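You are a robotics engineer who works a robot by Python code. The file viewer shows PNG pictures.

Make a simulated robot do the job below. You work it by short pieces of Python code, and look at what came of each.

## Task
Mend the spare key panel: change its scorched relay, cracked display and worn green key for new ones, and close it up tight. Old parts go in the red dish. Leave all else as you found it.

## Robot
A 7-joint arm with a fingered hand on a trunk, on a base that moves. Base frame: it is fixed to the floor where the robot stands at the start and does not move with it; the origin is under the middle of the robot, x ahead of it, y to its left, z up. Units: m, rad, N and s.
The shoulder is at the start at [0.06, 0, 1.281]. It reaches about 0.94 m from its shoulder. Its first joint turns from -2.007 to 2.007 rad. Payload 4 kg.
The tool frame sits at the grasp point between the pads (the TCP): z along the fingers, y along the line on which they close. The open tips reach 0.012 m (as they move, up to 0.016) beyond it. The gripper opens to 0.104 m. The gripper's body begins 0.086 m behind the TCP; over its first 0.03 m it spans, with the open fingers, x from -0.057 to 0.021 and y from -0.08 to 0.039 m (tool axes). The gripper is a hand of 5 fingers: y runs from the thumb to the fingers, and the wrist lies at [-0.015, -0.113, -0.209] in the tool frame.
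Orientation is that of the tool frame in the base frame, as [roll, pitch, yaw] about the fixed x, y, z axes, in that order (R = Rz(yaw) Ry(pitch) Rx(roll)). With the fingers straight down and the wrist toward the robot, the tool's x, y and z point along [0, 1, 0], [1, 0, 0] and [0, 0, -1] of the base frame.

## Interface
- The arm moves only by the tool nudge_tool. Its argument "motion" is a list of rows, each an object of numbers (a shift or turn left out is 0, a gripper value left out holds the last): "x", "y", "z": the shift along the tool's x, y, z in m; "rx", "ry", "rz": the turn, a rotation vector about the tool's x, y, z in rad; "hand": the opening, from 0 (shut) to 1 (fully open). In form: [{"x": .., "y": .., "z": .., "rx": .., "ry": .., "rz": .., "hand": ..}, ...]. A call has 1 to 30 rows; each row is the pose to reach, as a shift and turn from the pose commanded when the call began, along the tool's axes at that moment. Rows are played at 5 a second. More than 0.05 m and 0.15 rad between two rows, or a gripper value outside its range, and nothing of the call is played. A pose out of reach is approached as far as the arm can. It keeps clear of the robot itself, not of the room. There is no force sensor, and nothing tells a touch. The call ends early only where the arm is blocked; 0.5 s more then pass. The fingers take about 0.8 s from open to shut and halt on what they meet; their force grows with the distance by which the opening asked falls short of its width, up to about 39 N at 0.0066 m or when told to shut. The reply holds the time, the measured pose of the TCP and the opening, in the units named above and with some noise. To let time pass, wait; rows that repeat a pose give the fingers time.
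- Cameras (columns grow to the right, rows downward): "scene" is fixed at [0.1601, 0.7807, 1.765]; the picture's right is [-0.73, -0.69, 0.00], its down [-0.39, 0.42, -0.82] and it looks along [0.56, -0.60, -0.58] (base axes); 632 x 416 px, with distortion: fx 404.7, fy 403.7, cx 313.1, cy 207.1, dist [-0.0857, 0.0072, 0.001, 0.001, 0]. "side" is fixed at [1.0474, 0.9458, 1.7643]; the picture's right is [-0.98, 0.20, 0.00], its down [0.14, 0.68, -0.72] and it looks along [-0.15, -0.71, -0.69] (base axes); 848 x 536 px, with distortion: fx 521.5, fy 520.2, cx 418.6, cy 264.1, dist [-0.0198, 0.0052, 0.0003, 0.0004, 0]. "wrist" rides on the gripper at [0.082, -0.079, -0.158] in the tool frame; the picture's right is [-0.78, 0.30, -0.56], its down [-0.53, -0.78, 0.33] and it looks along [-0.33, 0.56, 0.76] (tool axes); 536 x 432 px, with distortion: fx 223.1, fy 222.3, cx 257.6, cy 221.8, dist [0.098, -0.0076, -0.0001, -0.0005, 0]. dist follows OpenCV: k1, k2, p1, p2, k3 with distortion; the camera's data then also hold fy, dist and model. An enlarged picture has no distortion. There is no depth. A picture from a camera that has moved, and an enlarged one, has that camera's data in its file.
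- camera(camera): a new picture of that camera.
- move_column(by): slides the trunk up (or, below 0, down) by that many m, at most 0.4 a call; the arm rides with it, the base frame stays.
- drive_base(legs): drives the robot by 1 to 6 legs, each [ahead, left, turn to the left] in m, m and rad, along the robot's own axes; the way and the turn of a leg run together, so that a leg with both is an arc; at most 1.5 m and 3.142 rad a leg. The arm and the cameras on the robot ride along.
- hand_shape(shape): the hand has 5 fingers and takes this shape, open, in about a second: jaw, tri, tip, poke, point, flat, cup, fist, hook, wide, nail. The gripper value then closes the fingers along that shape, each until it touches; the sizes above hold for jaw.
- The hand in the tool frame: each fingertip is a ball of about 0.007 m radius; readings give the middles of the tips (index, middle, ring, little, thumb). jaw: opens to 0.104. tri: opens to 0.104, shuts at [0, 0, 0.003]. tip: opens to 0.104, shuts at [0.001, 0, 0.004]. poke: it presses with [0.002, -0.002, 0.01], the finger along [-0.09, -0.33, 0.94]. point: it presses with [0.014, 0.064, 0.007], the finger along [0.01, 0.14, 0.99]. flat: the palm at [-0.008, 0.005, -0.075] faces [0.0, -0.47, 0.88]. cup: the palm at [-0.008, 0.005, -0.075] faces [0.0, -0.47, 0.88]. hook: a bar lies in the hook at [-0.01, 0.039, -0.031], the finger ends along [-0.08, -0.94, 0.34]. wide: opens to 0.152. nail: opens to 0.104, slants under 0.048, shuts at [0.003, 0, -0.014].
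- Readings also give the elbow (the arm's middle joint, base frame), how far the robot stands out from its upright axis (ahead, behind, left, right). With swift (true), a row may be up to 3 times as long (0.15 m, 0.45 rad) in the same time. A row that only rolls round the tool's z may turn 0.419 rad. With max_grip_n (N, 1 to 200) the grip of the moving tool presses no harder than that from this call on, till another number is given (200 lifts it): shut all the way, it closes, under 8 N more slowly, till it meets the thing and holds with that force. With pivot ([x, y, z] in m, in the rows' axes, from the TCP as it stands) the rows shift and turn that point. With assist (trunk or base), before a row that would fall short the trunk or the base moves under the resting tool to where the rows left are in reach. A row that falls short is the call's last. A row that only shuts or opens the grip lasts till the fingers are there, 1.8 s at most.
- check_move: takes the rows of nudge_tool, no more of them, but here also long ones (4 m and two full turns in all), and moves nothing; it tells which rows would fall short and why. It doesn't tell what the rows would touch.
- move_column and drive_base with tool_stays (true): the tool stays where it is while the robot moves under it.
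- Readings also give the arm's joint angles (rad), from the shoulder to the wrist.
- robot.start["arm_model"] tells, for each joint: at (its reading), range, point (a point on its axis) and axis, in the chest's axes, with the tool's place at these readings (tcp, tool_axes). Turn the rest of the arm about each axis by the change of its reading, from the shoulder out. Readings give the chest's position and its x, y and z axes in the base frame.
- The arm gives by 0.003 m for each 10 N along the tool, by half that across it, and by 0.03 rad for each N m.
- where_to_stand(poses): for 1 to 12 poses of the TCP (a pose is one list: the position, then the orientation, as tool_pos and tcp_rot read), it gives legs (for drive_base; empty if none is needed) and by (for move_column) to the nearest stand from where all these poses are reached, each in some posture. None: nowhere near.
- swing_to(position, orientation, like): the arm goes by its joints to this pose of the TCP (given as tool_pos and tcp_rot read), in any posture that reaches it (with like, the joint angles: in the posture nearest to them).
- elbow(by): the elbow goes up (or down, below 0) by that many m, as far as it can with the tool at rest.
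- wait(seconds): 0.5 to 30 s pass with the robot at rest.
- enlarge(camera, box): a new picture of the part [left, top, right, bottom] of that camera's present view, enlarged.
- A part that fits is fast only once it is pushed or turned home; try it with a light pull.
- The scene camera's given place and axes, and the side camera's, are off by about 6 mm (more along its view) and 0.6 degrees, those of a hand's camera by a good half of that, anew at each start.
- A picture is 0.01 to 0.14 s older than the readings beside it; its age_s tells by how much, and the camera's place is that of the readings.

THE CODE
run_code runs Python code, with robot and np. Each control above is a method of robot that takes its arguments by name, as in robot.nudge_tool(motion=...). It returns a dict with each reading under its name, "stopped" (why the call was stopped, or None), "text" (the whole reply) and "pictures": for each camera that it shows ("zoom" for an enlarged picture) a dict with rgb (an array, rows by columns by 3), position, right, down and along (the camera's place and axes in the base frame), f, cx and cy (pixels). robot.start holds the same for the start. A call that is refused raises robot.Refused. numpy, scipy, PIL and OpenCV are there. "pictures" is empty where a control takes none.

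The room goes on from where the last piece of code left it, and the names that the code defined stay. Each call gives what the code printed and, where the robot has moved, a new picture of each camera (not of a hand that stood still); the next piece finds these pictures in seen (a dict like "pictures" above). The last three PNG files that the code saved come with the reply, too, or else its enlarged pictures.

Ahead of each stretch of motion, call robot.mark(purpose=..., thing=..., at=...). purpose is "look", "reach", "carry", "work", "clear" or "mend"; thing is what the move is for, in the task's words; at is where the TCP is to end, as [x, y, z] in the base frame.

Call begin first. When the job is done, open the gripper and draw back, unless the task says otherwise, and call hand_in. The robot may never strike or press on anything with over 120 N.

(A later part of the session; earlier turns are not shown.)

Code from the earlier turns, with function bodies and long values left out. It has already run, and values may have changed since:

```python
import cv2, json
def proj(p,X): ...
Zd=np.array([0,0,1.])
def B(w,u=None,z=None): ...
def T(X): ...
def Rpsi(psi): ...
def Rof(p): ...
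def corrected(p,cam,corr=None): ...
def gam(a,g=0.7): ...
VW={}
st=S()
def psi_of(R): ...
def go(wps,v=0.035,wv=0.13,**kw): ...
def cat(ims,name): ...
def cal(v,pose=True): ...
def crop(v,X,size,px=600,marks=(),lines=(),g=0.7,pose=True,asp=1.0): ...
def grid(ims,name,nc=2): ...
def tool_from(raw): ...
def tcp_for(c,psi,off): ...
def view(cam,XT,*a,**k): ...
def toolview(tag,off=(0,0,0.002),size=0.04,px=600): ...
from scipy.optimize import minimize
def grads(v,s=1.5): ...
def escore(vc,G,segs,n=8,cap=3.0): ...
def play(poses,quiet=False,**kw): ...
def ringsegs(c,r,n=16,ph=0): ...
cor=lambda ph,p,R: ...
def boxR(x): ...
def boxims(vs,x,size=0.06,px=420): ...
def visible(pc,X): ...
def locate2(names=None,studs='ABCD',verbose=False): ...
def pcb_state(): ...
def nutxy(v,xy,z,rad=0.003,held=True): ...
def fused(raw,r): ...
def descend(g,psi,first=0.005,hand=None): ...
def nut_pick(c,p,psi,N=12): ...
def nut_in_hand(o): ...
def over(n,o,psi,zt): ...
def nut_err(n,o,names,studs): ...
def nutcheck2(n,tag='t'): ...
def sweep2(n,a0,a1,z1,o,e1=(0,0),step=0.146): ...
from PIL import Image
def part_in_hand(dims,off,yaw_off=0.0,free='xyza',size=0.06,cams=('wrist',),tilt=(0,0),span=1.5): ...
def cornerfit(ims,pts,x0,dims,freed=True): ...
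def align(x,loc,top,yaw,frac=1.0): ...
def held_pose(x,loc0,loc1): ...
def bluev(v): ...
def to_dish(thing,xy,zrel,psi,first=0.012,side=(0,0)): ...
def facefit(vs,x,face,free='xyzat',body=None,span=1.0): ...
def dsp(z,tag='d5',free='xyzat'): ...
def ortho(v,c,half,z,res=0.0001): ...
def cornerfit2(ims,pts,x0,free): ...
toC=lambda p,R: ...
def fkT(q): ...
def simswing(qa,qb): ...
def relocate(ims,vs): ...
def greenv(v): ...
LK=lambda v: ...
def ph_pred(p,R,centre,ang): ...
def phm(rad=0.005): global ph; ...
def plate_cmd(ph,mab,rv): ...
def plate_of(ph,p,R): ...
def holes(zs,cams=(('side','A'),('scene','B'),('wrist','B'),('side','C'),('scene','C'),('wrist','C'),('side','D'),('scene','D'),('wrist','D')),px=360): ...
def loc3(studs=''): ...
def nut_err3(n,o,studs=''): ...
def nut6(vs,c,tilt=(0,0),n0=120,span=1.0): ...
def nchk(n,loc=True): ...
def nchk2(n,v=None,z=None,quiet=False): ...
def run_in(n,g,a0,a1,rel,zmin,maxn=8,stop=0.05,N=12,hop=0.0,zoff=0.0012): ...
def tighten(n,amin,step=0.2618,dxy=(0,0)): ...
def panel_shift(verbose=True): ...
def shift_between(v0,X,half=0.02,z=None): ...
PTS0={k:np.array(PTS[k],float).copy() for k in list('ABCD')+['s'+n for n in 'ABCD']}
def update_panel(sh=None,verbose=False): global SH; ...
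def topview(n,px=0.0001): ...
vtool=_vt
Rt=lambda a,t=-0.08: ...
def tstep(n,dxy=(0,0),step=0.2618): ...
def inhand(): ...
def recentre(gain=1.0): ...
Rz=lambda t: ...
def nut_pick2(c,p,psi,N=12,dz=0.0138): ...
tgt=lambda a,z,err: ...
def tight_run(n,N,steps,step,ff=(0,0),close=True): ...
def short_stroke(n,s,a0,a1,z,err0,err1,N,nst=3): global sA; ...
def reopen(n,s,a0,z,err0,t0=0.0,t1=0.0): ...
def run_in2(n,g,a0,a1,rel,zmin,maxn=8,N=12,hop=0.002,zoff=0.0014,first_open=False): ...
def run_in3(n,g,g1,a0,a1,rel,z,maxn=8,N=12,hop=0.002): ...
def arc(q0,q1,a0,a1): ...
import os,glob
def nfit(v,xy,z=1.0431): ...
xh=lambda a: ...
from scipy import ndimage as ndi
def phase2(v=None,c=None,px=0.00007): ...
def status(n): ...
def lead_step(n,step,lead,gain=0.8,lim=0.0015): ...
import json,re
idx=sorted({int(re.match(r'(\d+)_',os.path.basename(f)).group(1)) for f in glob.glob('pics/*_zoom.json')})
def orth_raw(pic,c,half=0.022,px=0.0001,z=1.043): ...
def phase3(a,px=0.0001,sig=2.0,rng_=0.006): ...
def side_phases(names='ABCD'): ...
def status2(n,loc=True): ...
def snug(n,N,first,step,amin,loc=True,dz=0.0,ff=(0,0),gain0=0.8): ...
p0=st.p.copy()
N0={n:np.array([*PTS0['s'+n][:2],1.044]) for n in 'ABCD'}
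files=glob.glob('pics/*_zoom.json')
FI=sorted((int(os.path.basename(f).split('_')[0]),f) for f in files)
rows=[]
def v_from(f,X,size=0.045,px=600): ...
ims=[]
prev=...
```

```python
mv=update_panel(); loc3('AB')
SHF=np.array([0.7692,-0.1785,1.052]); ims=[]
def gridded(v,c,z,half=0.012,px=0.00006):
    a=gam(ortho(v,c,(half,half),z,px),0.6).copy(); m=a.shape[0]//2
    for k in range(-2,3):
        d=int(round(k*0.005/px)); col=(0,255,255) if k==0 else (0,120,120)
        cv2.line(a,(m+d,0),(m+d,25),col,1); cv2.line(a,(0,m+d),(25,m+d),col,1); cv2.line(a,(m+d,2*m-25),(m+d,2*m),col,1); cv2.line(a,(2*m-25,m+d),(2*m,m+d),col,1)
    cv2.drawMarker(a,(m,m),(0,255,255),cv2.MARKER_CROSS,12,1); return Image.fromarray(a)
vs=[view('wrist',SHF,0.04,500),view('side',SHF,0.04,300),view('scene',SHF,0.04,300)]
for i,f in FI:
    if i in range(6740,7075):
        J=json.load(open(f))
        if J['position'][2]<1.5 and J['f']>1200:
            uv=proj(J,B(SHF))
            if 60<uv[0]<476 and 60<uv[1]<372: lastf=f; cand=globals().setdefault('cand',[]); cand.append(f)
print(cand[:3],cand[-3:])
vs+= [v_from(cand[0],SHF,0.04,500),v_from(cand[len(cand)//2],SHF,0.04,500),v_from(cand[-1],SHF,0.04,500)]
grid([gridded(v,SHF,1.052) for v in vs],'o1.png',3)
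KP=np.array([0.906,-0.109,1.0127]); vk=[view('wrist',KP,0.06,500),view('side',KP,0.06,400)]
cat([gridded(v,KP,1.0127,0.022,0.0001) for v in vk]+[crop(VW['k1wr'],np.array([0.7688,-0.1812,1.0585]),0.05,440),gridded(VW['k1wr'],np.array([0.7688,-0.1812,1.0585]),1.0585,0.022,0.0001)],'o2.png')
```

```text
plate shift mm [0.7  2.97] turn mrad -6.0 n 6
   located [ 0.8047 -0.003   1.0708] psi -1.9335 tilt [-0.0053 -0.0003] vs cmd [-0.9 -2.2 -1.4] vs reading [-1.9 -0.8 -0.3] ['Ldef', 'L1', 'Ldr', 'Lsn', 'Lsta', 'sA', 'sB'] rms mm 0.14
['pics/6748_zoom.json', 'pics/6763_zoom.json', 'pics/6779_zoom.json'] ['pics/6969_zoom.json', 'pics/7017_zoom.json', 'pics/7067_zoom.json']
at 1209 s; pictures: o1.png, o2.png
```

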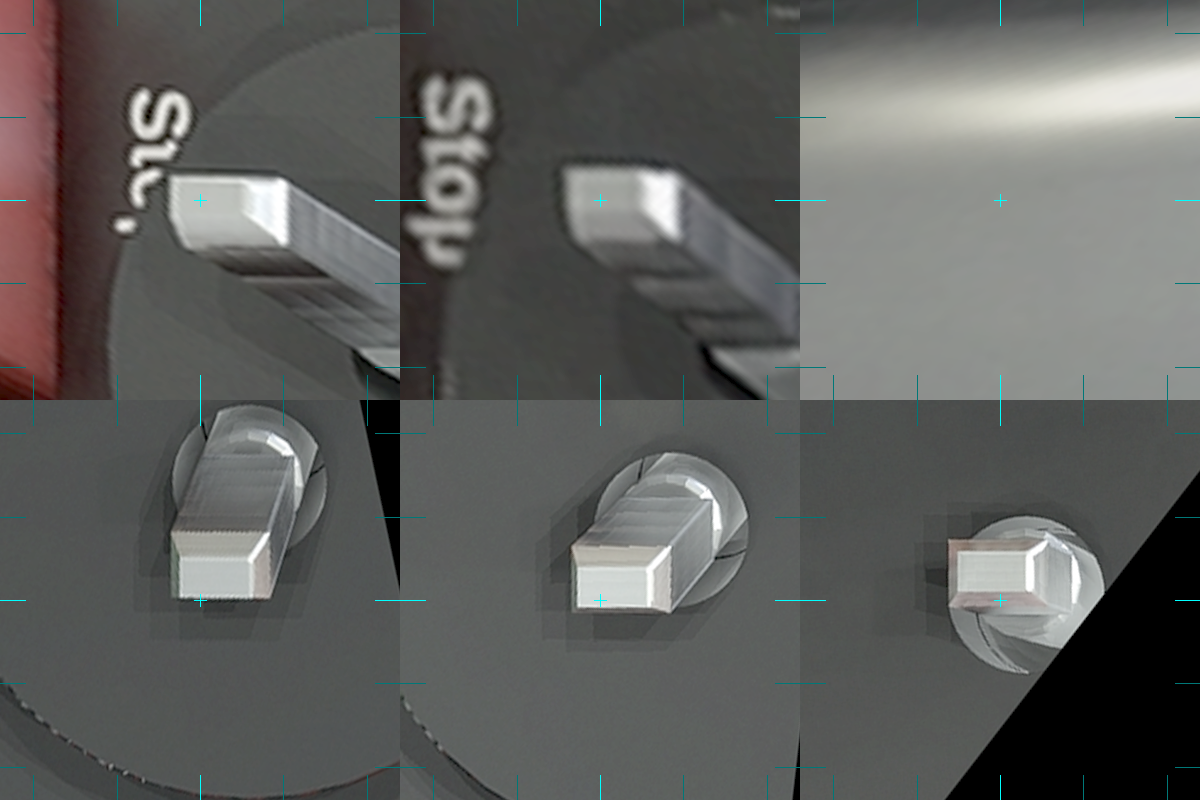

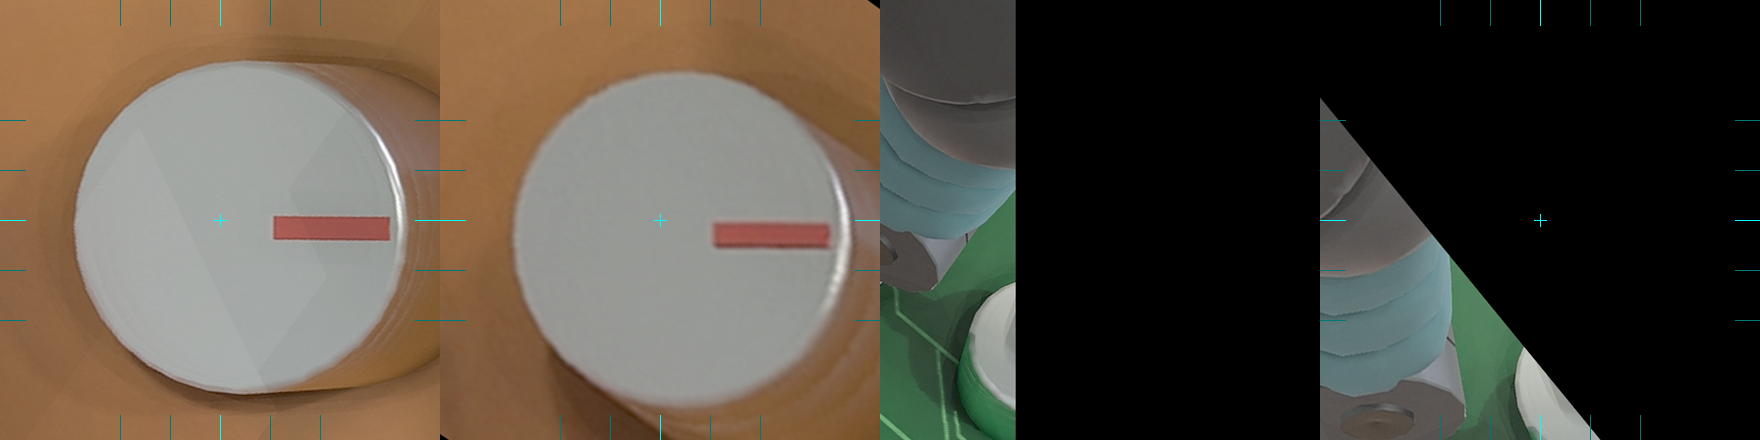

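```python
SHF=np.array([0.7691,-0.1784,1.052]); KP=np.array([0.9069,-0.1071,1.0127])
robot.mark(purpose='reach',thing='knob of the key panel',at=B(KP[0],KP[1],1.0076).tolist())
q=np.array([KP[0],KP[1],1.030])
r=go([(np.array([0.885,-0.085,1.068]),-0.35,0.49),(q+[0,0,0.016],0.0,None),(q,0.0,None,0.012)],wv=0.145); st.psi=0.0
def knobfit(v,c,r0=0.0165,rad=0.004):
    vc=cal(v); cp=T(vc['position']); az=np.arctan2(cp[1]-c[1],cp[0]-c[0])
    def sg(x):
        cc=c+[x[0]*1e-3,x[1]*1e-3,0]; return ringsegs(cc,r0+x[2]*1e-3,48,0)
    G=grads(v,3); g=np.arange(-rad,rad+1e-9,0.0005)*1e3
    b=max((escore(vc,G,sg((a,b_,0)),n=2),a,b_) for a in g for b_ in g); G=grads(v,1.5)
    o=minimize(lambda x:-escore(vc,G,sg(x),n=2),[b[1],b[2],0],method='Nelder-Mead',options=dict(initial_simplex=np.array([b[1],b[2],0])+np.r_[np.zeros((1,3)),np.eye(3)*0.2],xatol=0.01))
    cc=c+[o.x[0]*1e-3,o.x[1]*1e-3,0]; return cc,r0+o.x[2]*1e-3,-o.fun,crop(v,cc,0.055,500,lines=list(sg(o.x)))
v=view('wrist',KP,0.06,600); p,R=vtool(v); c,rr,s,im=knobfit(v,KP); print(c,rr,s,p,r['joint angles'])
cat([im,gridded(v,c,c[2],0.022,0.0001)],'o1.png')
```

```text
t=1213.0 [ 0.9067 -0.1065  1.031 ] psi 0.004 gap 0.0496 err mm [-0.2  0.6  1. ] mrad [ 3. -2.  4.] 
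[ 0.9052 -0.1075  1.0127] 0.016561792483995662 0.9638810739580018 [ 0.9062 -0.1069  1.0294] [0.471, 0.59, 0.124, 1.384, 0.3, 0.586, -0.592]
at 1213 s; pictures: scene, wrist, side, o1.png
```

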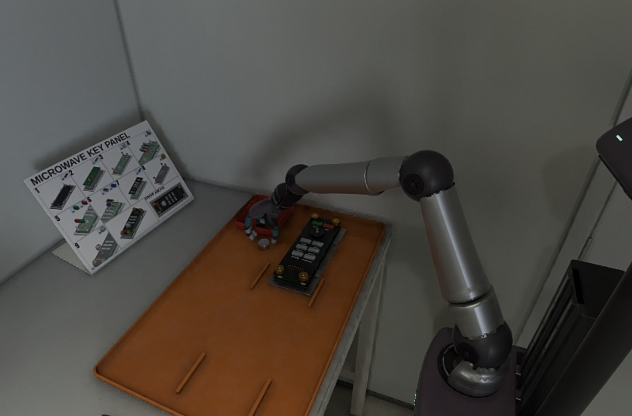

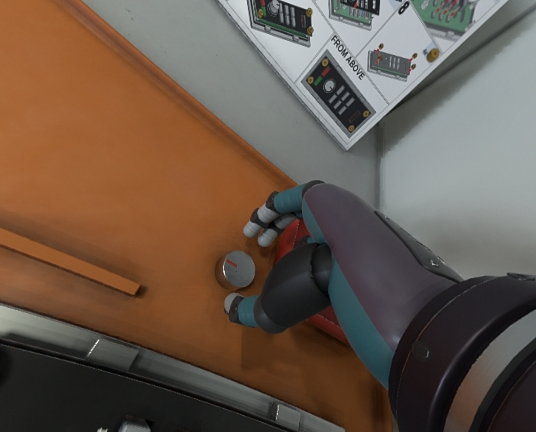

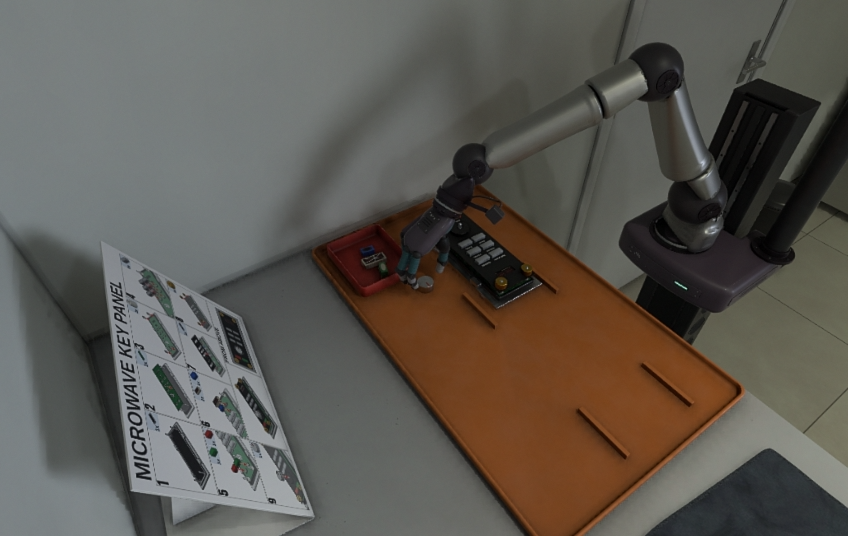

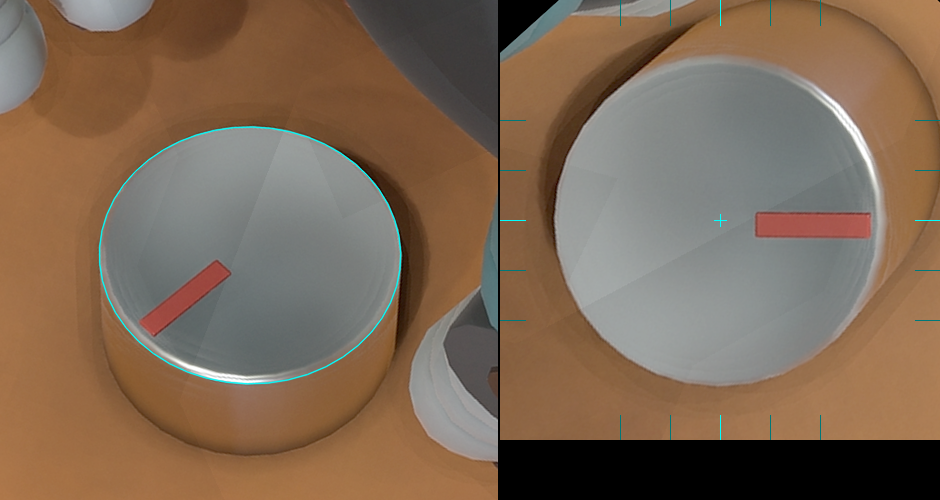

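```python
ck=c+[0.0004,-0.0002,0]
g=st.p+(ck-T(Rpsi(0.0)@np.array([-0.0002,-0.0003,0]))-p); g[2]=1.0084
descend(g,0.0); r=play([(st.p,st.R,0.0)],max_grip_n=18)
def markfit(v,c):
    px=0.00008; a=ortho(v,c,(0.02,0.02),c[2],px).astype(float); m=a.shape[0]/2
    k=(a[...,0]>1.7*a[...,1])&(a[...,0]>1.7*a[...,2])&(np.abs(a[...,1]-a[...,2])<0.25*a[...,0])&(a[...,0]>30)
    Y,X=np.mgrid[:a.shape[0],:a.shape[1]]; k&=np.hypot(Y-m,X-m)*px<0.0158
    lab,n_=ndi.label(k); sz=ndi.sum(k,lab,range(1,n_+1)); k=lab==(1+np.argmax(sz))
    P=np.c_[Y[k]-m,X[k]-m]*px; mu=P.mean(0); w_,V=np.linalg.eigh(np.cov((P-mu).T)); d=V[:,1]*np.sign(V[:,1]@mu)
    return np.arctan2(d[1],d[0])-np.pi/2, c[:2]+mu, np.sqrt(12*w_)
def knob_in_hand(zt):
    v=toolview('t',off=(0,0,-0.004),size=0.06); p,R=vtool(v); c,rr,s,im=knobfit(v,np.array([p[0],p[1],zt if zt>0.5 else p[2]+zt]),rad=0.003)
    yaw,mu,dim=markfit(v,c); o=R.T@B(c-p)
    print('   knob',c,'r %.4f'%rr,'score %.2f'%s,'in hand',(o*1000).round(1),'mark yaw %.3f'%yaw,'mark at',((mu-c[:2])*1000).round(2),(dim*1000).round(1),'tool',p); return c,o,yaw,mu,[im,gridded(v,c,c[2],0.022,0.0001)]
c,oK,yaw,mu,ims=knob_in_hand(1.0127); print((np.array(r['fingertips'])[[0,1,4]]*1000).round(1).tolist()); cat(ims,'o1.png')
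```

```text
t=1216.3 [ 0.9042 -0.107   1.0102] psi 0.004 gap 0.0262 err mm [-2.4  0.6  1.8] mrad [ 2. -1.  4.] 
   knob [ 0.9037 -0.1089  1.0127] r 0.0166 score 0.76 in hand [-2.  -1.4 -3.8] mark yaw -0.046 mark at [1.13 9.26] [ 2.6 11.5] tool [ 0.9051 -0.1068  1.0089]
[[8.8, 18.9, 3.6], [-8.9, 20.2, 4.3], [-0.5, -22.7, 2.8]]
at 1216 s; pictures: scene, wrist, side, o1.png
```

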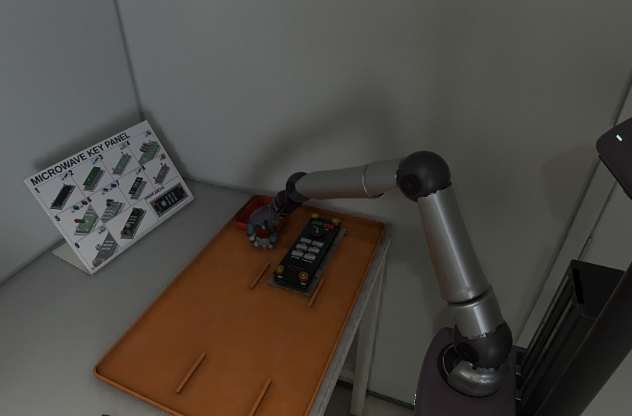

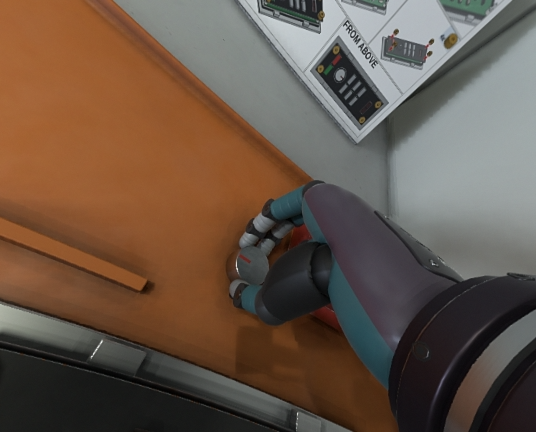

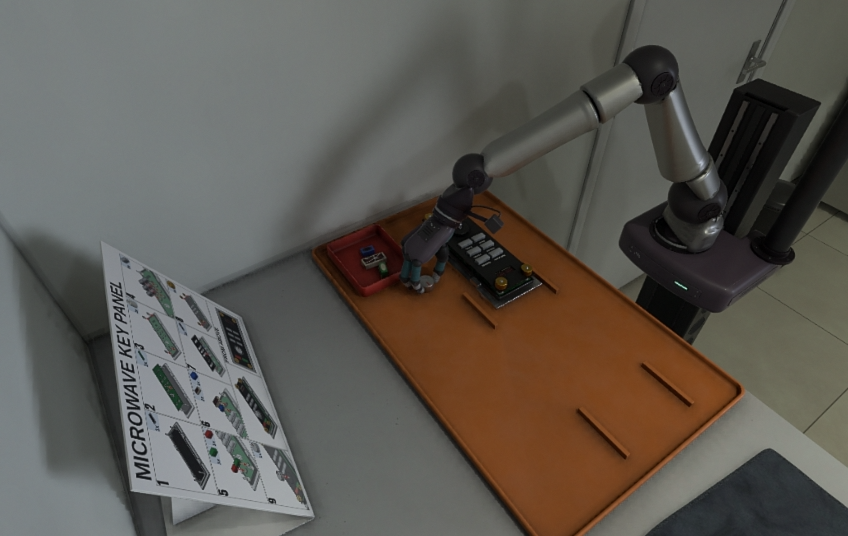

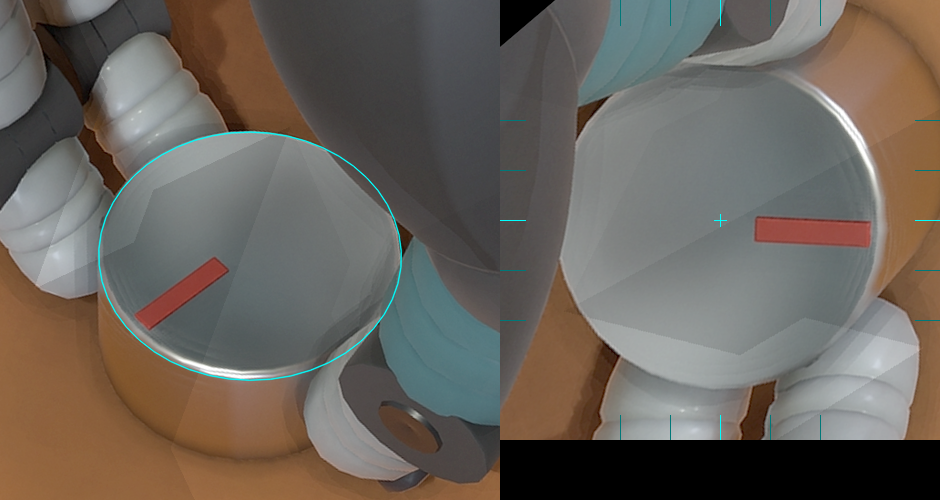

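```python
p,R=vtool(VW['t']); mk=np.array([mu[0],mu[1],1.0127]); ck=mk-0.0094*np.array([-np.sin(yaw),np.cos(yaw),0]); oK=R.T@B(ck-p); print(oK*1000)
aK=0.046
g=tcp_for([SHF[0],SHF[1],1.0745],aK,oK)
robot.mark(purpose='carry',thing='knob of the key panel',at=B(*tcp_for([SHF[0],SHF[1],1.0585],aK,oK)).tolist())
r=go([(st.p+[0,0,0.006],0.0,None,0.004),(np.array([st.p[0]-0.008,st.p[1]-0.003,1.066]),0.01,None,0.022),(g+[0.02,0.01,0.007],aK,None,0.03),(g,aK,None,0.012)]); st.psi=aK
def knob_err():
    p,R=loc3(''); v=toolview('t',off=(0,0,-0.004),size=0.06); zt=(p+T(R@oK))[2]
    c,rr,s,im=knobfit(v,np.array([*(p+T(R@oK))[:2],zt]),rad=0.003); yaw,mu,dim=markfit(v,c)
    ck=np.array([mu[0],mu[1],zt])-0.0094*np.array([-np.sin(yaw),np.cos(yaw),0]); e=ck-SHF
    print('   knob by mark',ck,'by rim',c,'r %.4f'%rr,'yaw %.3f'%yaw,(dim*1000).round(1),'in hand',(R.T@B(ck-p)*1000).round(1),'vs shaft mm',(e*1000).round(1))
    return e,yaw,[crop(v,c-[0,0,0.008],0.06,500),gridded(v,c,c[2],0.022,0.0001)]
e,yaw,ims=knob_err()
ims+=[crop(view(k,SHF+[0,0,0.004],0.07,400),SHF+[0,0,0.004],0.07,440) for k in ('side','scene')]
cat(ims,'o1.png')
```

```text
[-2.1789 -0.7266 -3.811 ]
t=1219.3 [ 0.7696 -0.1753  1.0718] psi 0.047 gap 0.0258 err mm [-0.1  0.8  1.1] mrad [-3.  4.  1.] 
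   located [ 0.7694 -0.1766  1.0701] psi 0.0453 tilt [-0.0036 -0.0036] vs cmd [-0.4 -0.4 -0.6] vs reading [-0.2 -1.3 -1.7] ['Ldef', 'Lhalf', 'L1', 'L10', 'Ldr', 'Lsn'] rms mm 0.02
   knob by mark [ 0.7689 -0.1789  1.074 ] by rim [ 0.7683 -0.1788  1.074 ] r 0.0167 yaw 0.029 [ 2.5 11.6] in hand [-2.3 -0.6 -3.8] vs shaft mm [-0.2 -0.5 22. ]
at 1219 s; pictures: scene, wrist, side, o1.png
```

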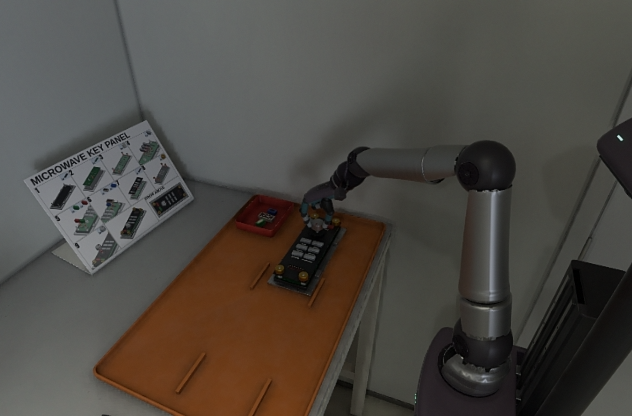

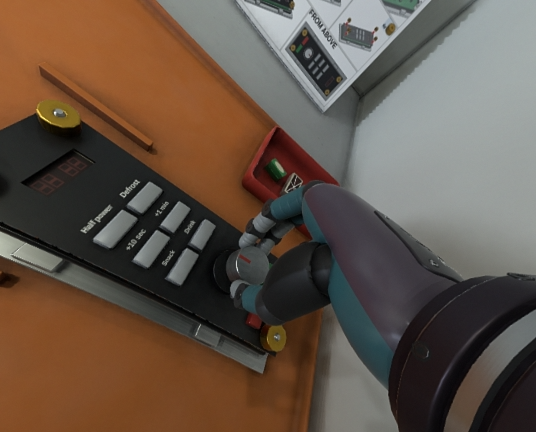

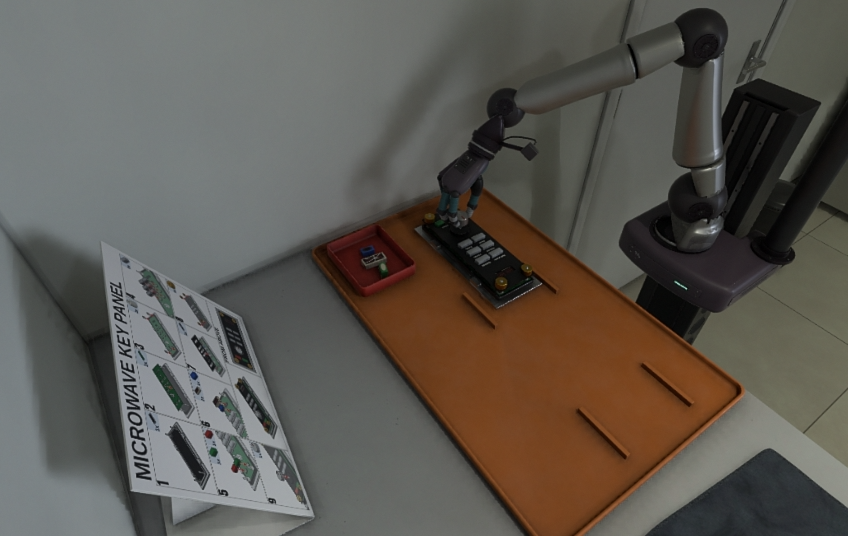

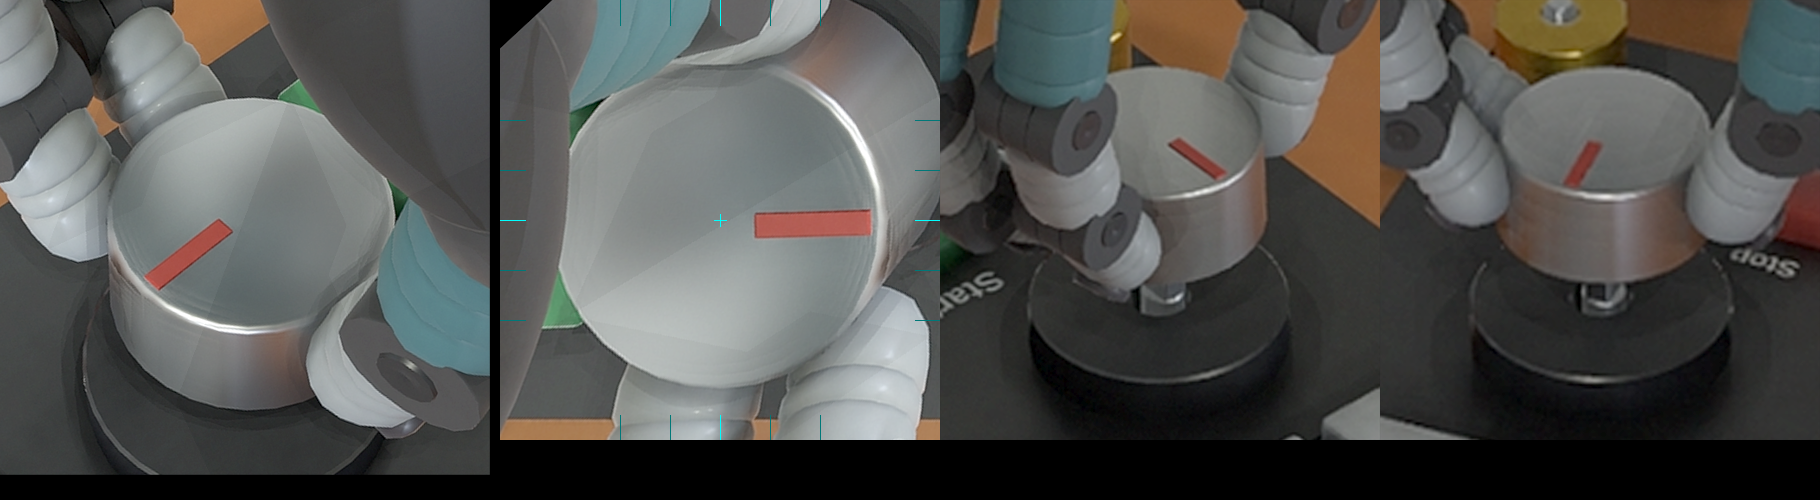

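```python
def tri_mark(z0):
    A_=[];b_=[]
    c0=np.array([SHF[0],SHF[1],z0])
    for k in ('wrist','side','scene'):
        v=VW['t'] if k=='wrist' else view(k,c0,0.06,500)
        try: yaw,mu,dim=markfit(v,c0)
        except Exception as ex: print(k,ex); continue
        cp=T(cal(v)['position']); sl=(mu-cp[:2])/(z0-cp[2]); print('  ',k,mu.round(4),'yaw %.3f'%yaw,(dim*1000).round(1))
        if dim[1]<0.0095: continue
        for j in range(2): A_.append([j==0,j==1,-sl[j]]); b_.append(mu[j])
    x,res,_,_=np.linalg.lstsq(np.array(A_,float),np.array(b_),rcond=None); print('   mark',x[:2],'z %.4f'%(z0+x[2]),'resid mm',((np.array(A_,float)@x-b_)*1000).round(2)); return np.array([x[0],x[1],z0+x[2]])
mk=tri_mark(1.074); print('centre',mk-0.0094*np.array([-np.sin(yaw),np.cos(yaw),0]),SHF)
ims=[]
ck=mk-0.0094*np.array([-np.sin(yaw),np.cos(yaw),0])
for k in ('wrist','side','scene'):
    v=view(k,ck-[0,0,0.01],0.07,600)
    L=list(ringsegs(ck-[0,0,0.0008],0.017,48,0))+list(ringsegs(ck-[0,0,0.018],0.017,48,0))
    L+=[np.array([SHF+[sx*0.002,sy*0.003,-0.001],SHF+[sx*0.002,sy*0.003,-0.012]]) for sx in (-1,1) for sy in (-1,1)]
    ims.append(crop(v,ck-[0,0,0.014],0.065,560,lines=L))
cat(ims,'o1.png')
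```

```text
wrist [ 0.7686 -0.1695] yaw 0.030 [ 2.5 11.6]
   side [ 0.769  -0.1692] yaw 0.017 [ 2.4 11.4]
   scene [ 0.7684 -0.169 ] yaw 0.034 [ 2.4 11.7]
   mark [ 0.7687 -0.1696] z 1.0736 resid mm [-0.13  0.09  0.05 -0.02  0.08 -0.07]
centre [ 0.769  -0.179   1.0736] [ 0.7691 -0.1784  1.052 ]
at 1219 s; pictures: o1.png
```

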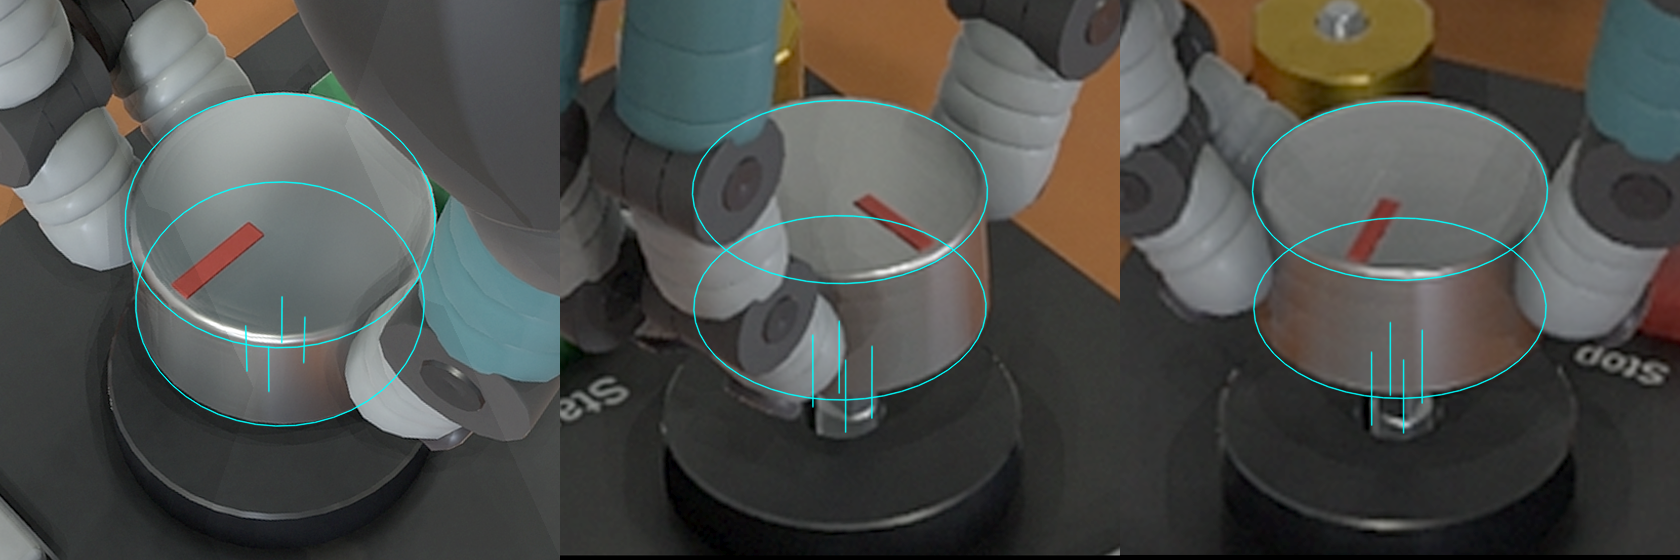

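```python
e=ck-SHF; a2=aK-0.027
p0=st.p+T(Rpsi(aK)@oK)-T(Rpsi(a2)@oK)+[-e[0],-e[1],0]
r=play([(p0+[0,0,dz],Rpsi(a2),None) for dz in (-0.001,-0.003,-0.005,-0.008)]); st.psi=a2
oK[2]=-0.0035
e,yaw,ims=knob_err(); mk=tri_mark(SHF[2]+e[2]); cat(ims,'o1.png')
```

```text
t=1220.6 [ 0.7704 -0.1755  1.0632] psi 0.022 gap 0.0258 err mm [0.4 0.  0.5] mrad [ 0. -1.  3.] 
   located [ 0.7695 -0.1754  1.0623] psi 0.0204 tilt [ 0.0004 -0.0003] vs cmd [-0.4  0.2 -0.4] vs reading [-0.9  0.1 -0.9] ['Ldef', 'Lhalf', 'L1', 'L10', 'Ldr', 'Lsn'] rms mm 0.01
   knob by mark [ 0.769  -0.178   1.0658] by rim [ 0.7688 -0.1785  1.0658] r 0.0164 yaw 0.005 [ 2.5 11.6] in hand [-2.6 -0.6 -3.5] vs shaft mm [-0.1  0.4 13.8]
   wrist [ 0.769  -0.1686] yaw 0.009 [ 2.6 11.6]
   side [ 0.7688 -0.1684] yaw -0.003 [ 2.4 11.4]
   scene [ 0.7687 -0.1685] yaw 0.013 [ 2.4 11.6]
   mark [ 0.7688 -0.1685] z 1.0657 resid mm [-0.15  0.06  0.02 -0.08  0.13  0.01]
at 1221 s; pictures: scene, wrist, side, o1.png
```

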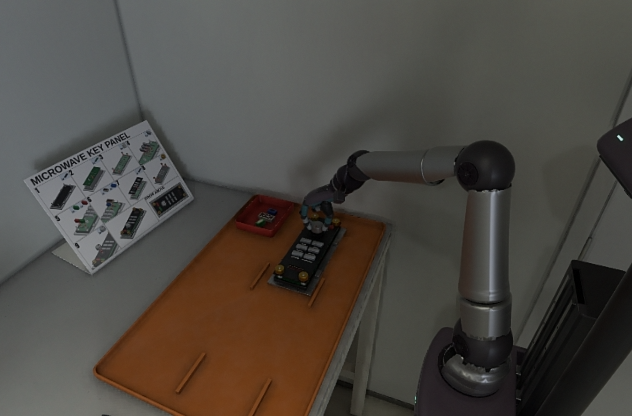

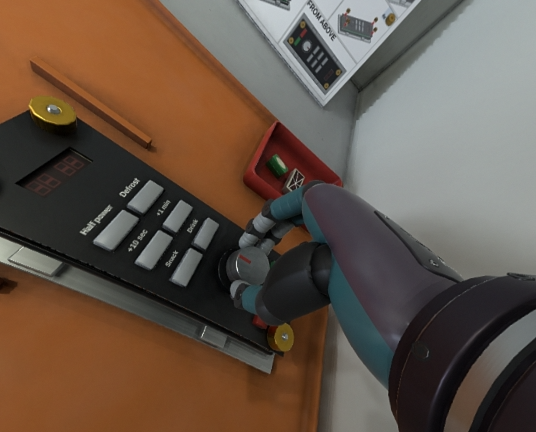

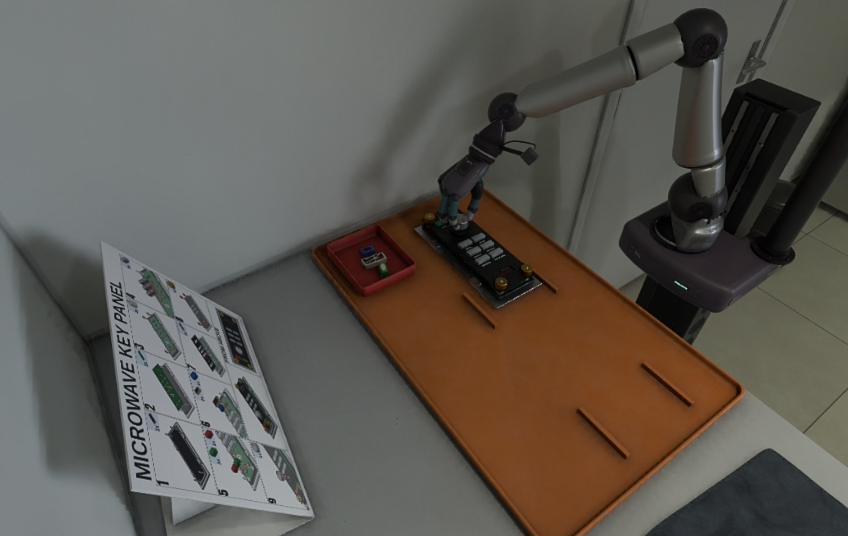

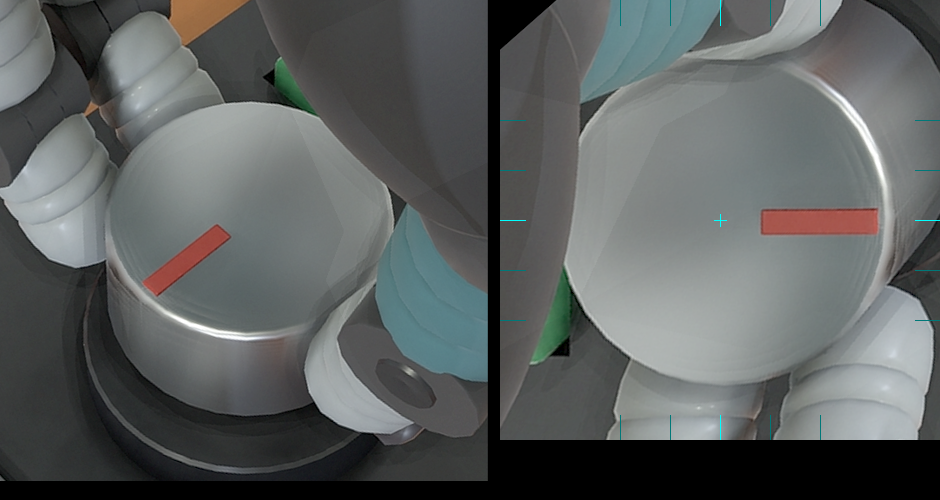

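```python
robot.mark(purpose='work',thing='knob of the key panel',at=B(*(st.p+[0,0,-0.0072])).tolist())
p0=st.p+[0,-0.0002,0]; zseat=p0[2]-(mk[2]-1.0586)
r=play([(np.array([p0[0],p0[1],z]),st.R,0.0) for z in (p0[2]-0.003,p0[2]-0.0055,zseat-0.001,zseat-0.0035,zseat-0.0035)],max_grip_n=25)
p,R=loc3(''); v=toolview('t',off=(0,0,-0.004),size=0.06); mk=tri_mark(1.0586); print('tool',p,'seat cmd',zseat,(np.array(r['fingertips'])[[0,1,4]]*1000).round(1).tolist())
cat([crop(view(k,SHF,0.07,450),SHF,0.07,450) for k in ('wrist','side','scene')],'o1.png')
```

```text
t=1221.9 [ 0.7689 -0.1752  1.0542] psi 0.022 gap 0.0234 err mm [-1.   0.6  2.2] mrad [ 0. -1.  3.] 
   located [ 0.7692 -0.1753  1.0535] psi 0.0205 tilt [0.0002 0.    ] vs cmd [-0.8  0.5  1.4] vs reading [ 0.3 -0.2 -0.7] ['Ldef', 'Lhalf', 'L1', 'L10', 'Ldr', 'Lsn'] rms mm 0.01
   wrist [ 0.7688 -0.1688] yaw 0.021 [ 2.5 11.6]
   side [ 0.7681 -0.1689] yaw 0.020 [ 2.4 11.3]
   scene [ 0.7684 -0.1689] yaw 0.026 [ 2.4 11.6]
   mark [ 0.7684 -0.1686] z 1.0590 resid mm [-0.17  0.08  0.04 -0.02  0.13 -0.07]
tool [ 0.7692 -0.1753  1.0535] seat cmd 1.055543435088538 [[8.5, 17.2, 3.3], [-8.6, 19.7, 4.1], [-0.9, -20.2, 3.2]]
at 1222 s; pictures: scene, wrist, side, o1.png
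```

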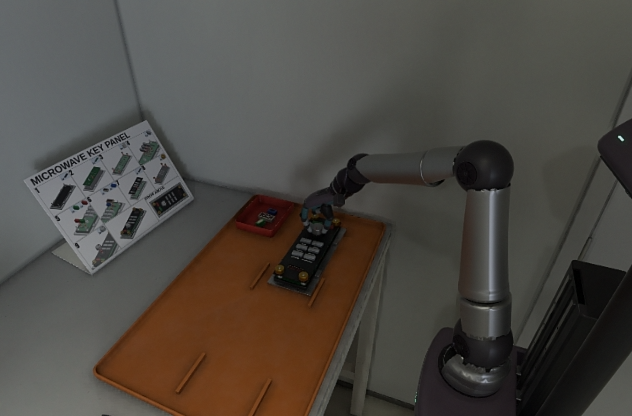

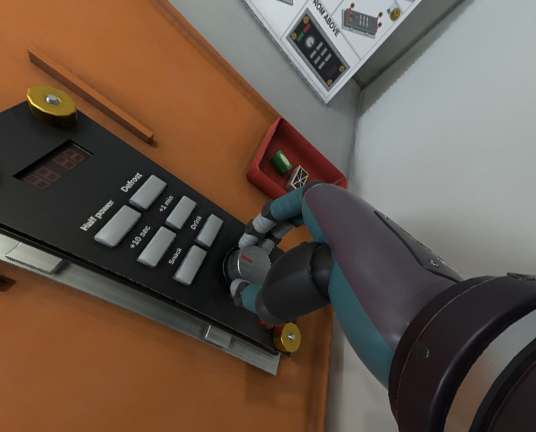

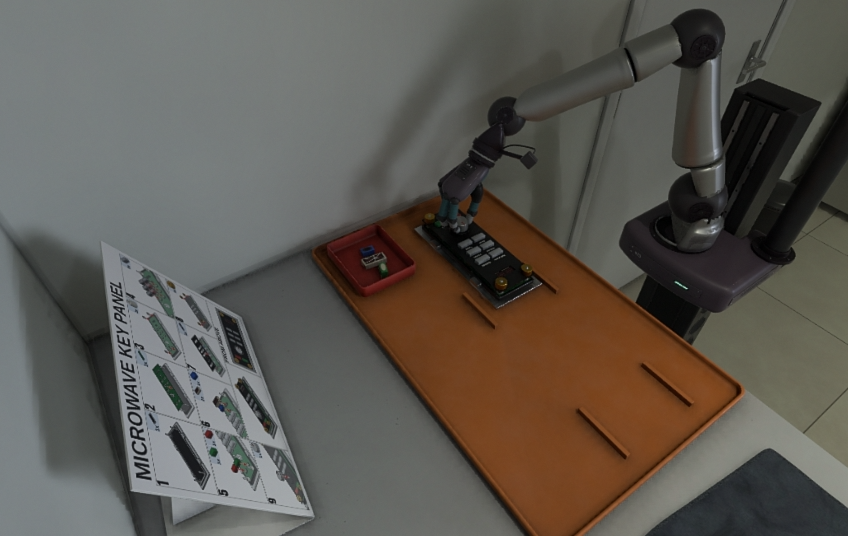

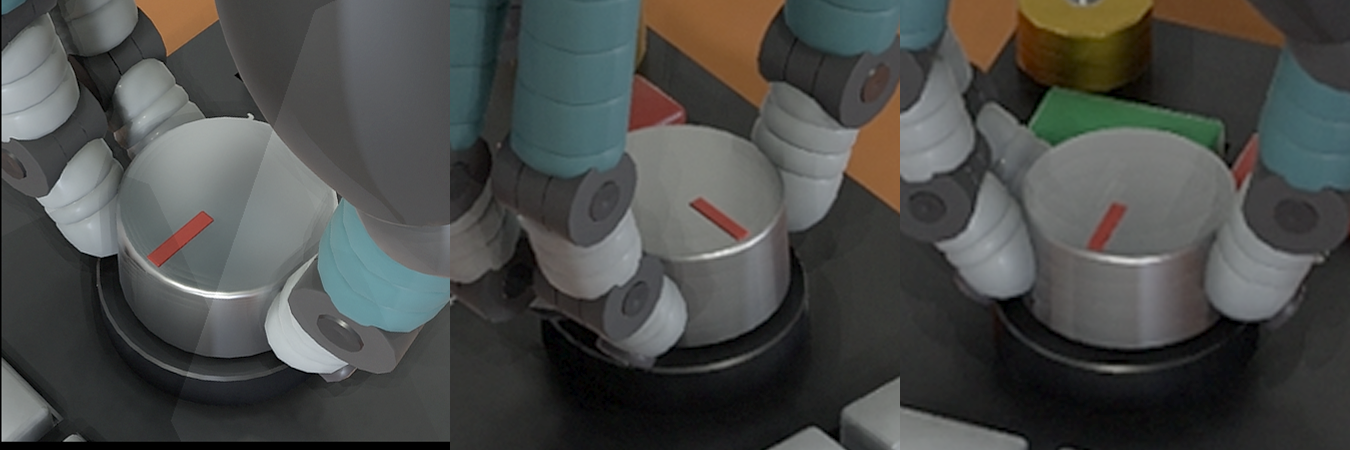

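```python
p0=st.p.copy()
r=play([(np.array([p0[0],p0[1],z]),st.R,0.0) for z in (1.0540,1.0540,1.0555,1.057,1.0585)],max_grip_n=4)
p,R=loc3(''); v=toolview('t',off=(0,0,-0.002),size=0.06); mk=tri_mark(1.0590); print('tool',p,(np.array(r['fingertips'])[[0,1,4]]*1000).round(1).tolist())
cat([crop(view(k,SHF,0.07,450),SHF,0.07,450) for k in ('wrist','side','scene')],'o1.png')
```

```text
t=1223.4 [ 0.7695 -0.1756  1.0562] psi 0.022 gap 0.0254 err mm [-0.5  0.2 -2.3] mrad [-0.  2.  3.] 
   located [ 0.7698 -0.1756  1.0563] psi 0.0212 tilt [-0.002   0.0007] vs cmd [-0.1  0.2 -2.2] vs reading [0.3 0.1 0.1] ['Ldef', 'Lhalf', 'L1', 'L10', 'Ldr', 'Lsn'] rms mm 0.02
   wrist [ 0.7685 -0.1686] yaw 0.021 [ 2.5 11.6]
   side [ 0.7683 -0.1686] yaw 0.017 [ 2.4 11.3]
   scene [ 0.7683 -0.1686] yaw 0.027 [ 2.4 11.4]
   mark [ 0.7684 -0.1685] z 1.0591 resid mm [-0.13  0.06  0.03 -0.    0.1  -0.05]
tool [ 0.7698 -0.1756  1.0563] [[9.5, 18.6, 4.2], [-8.4, 21.2, 3.6], [-0.1, -22.8, 2.9]]
at 1223 s; pictures: scene, wrist, side, o1.png
```

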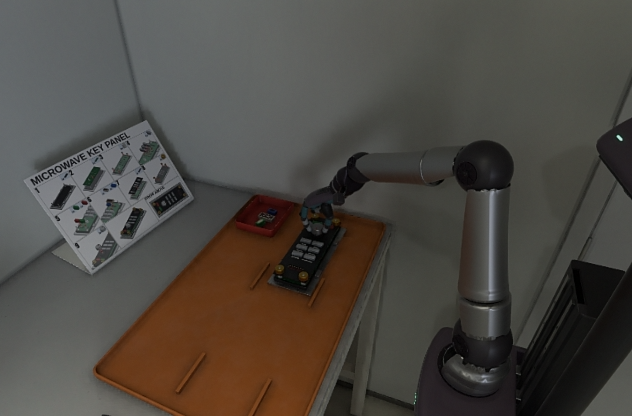

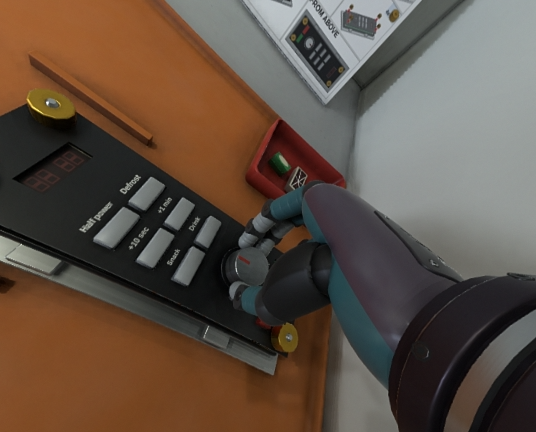

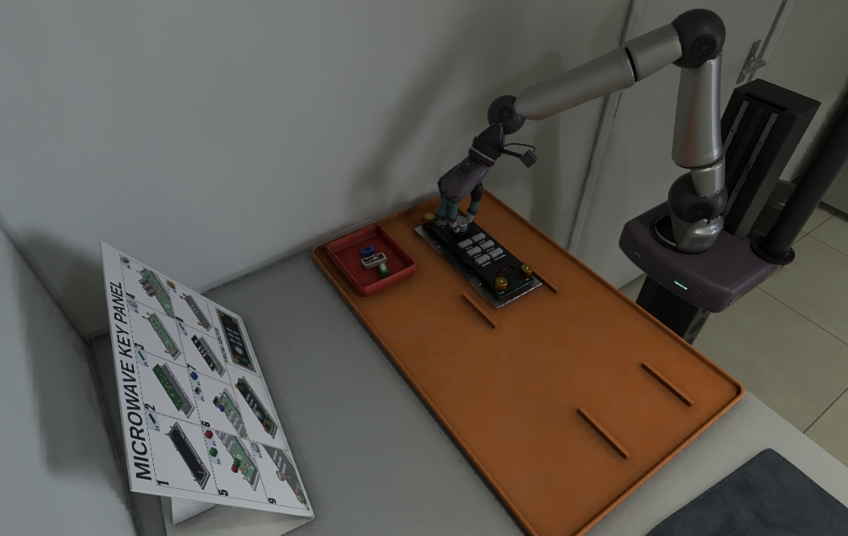

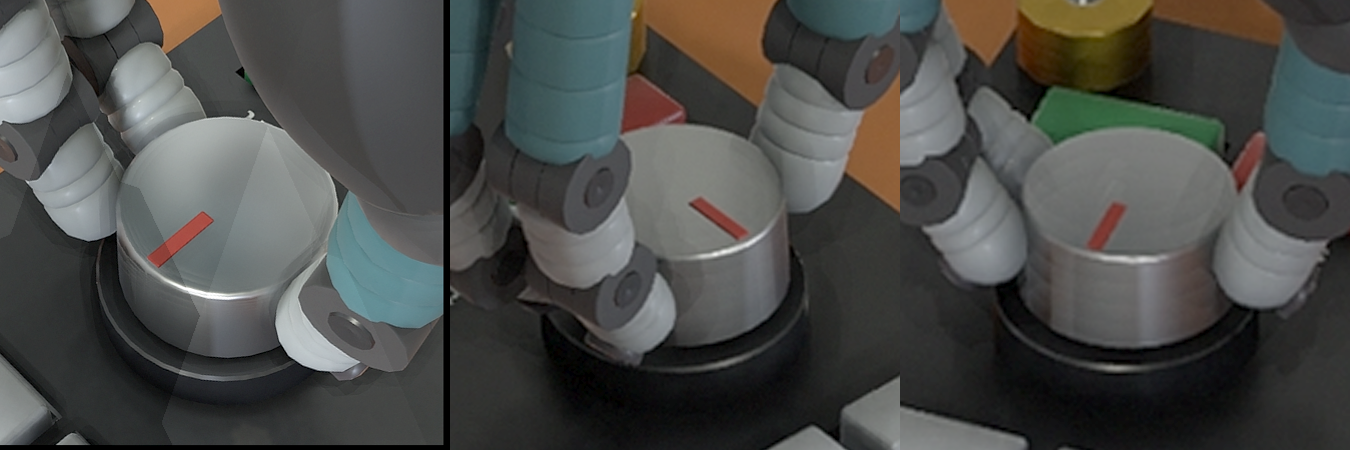

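```python
def tri_views(vs,c0):
    A_=[];b_=[]; z0=c0[2]
    for k,v in vs:
        try: yaw,mu,dim=markfit(v,c0)
        except Exception as ex: print(k,'none'); continue
        cp=T(cal(v)['position']); sl=(mu-cp[:2])/(z0-cp[2]); print('  ',k,mu.round(5),'yaw %.3f'%yaw,(dim*1000).round(1),'f %.0f'%v['f'])
        if not 0.0105<dim[1]<0.0125 or dim[0]>0.0035: continue
        for j in range(2): A_.append([j==0,j==1,-sl[j]]); b_.append(mu[j])
    if len(b_)<4: return
    x,res,_,_=np.linalg.lstsq(np.array(A_,float),np.array(b_),rcond=None); print('   mark',x[:2],'z %.5f'%(z0+x[2]),'resid mm',((np.array(A_,float)@x-b_)*1000).round(2))
c0=np.array([0.7688,-0.1812,1.0590])
tri_views([(k,VW[k]) for k in ('s3','c3')],c0); tri_views([(k,VW[k]) for k in ('s2h','c2h')],c0); tri_views([(k,VW[k]) for k in ('s2h','c2h','w2h')],c0)
tri_views([(k,view(k,np.array([SHF[0],SHF[1],1.059]),0.06,500)) for k in ('side','scene')],np.array([SHF[0],SHF[1],1.059]))
ims=[crop(VW[k],c0-[0,0,0.01],0.07,450) for k in ('s2h','c2h','s3','c3')]
cat(ims,'o1.png')
```

```text
s3 none
c3 none
s2h none
c2h none
s2h none
c2h none
w2h none
   side [ 0.7683 -0.1686] yaw 0.016 [ 2.4 11.3] f 9349
   scene [ 0.7683 -0.1686] yaw 0.028 [ 2.4 11.4] f 9529
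   mark [ 0.7683 -0.1686] z 1.05903 resid mm [ 0.    0.02 -0.   -0.02]
at 1223 s; pictures: o1.png
```

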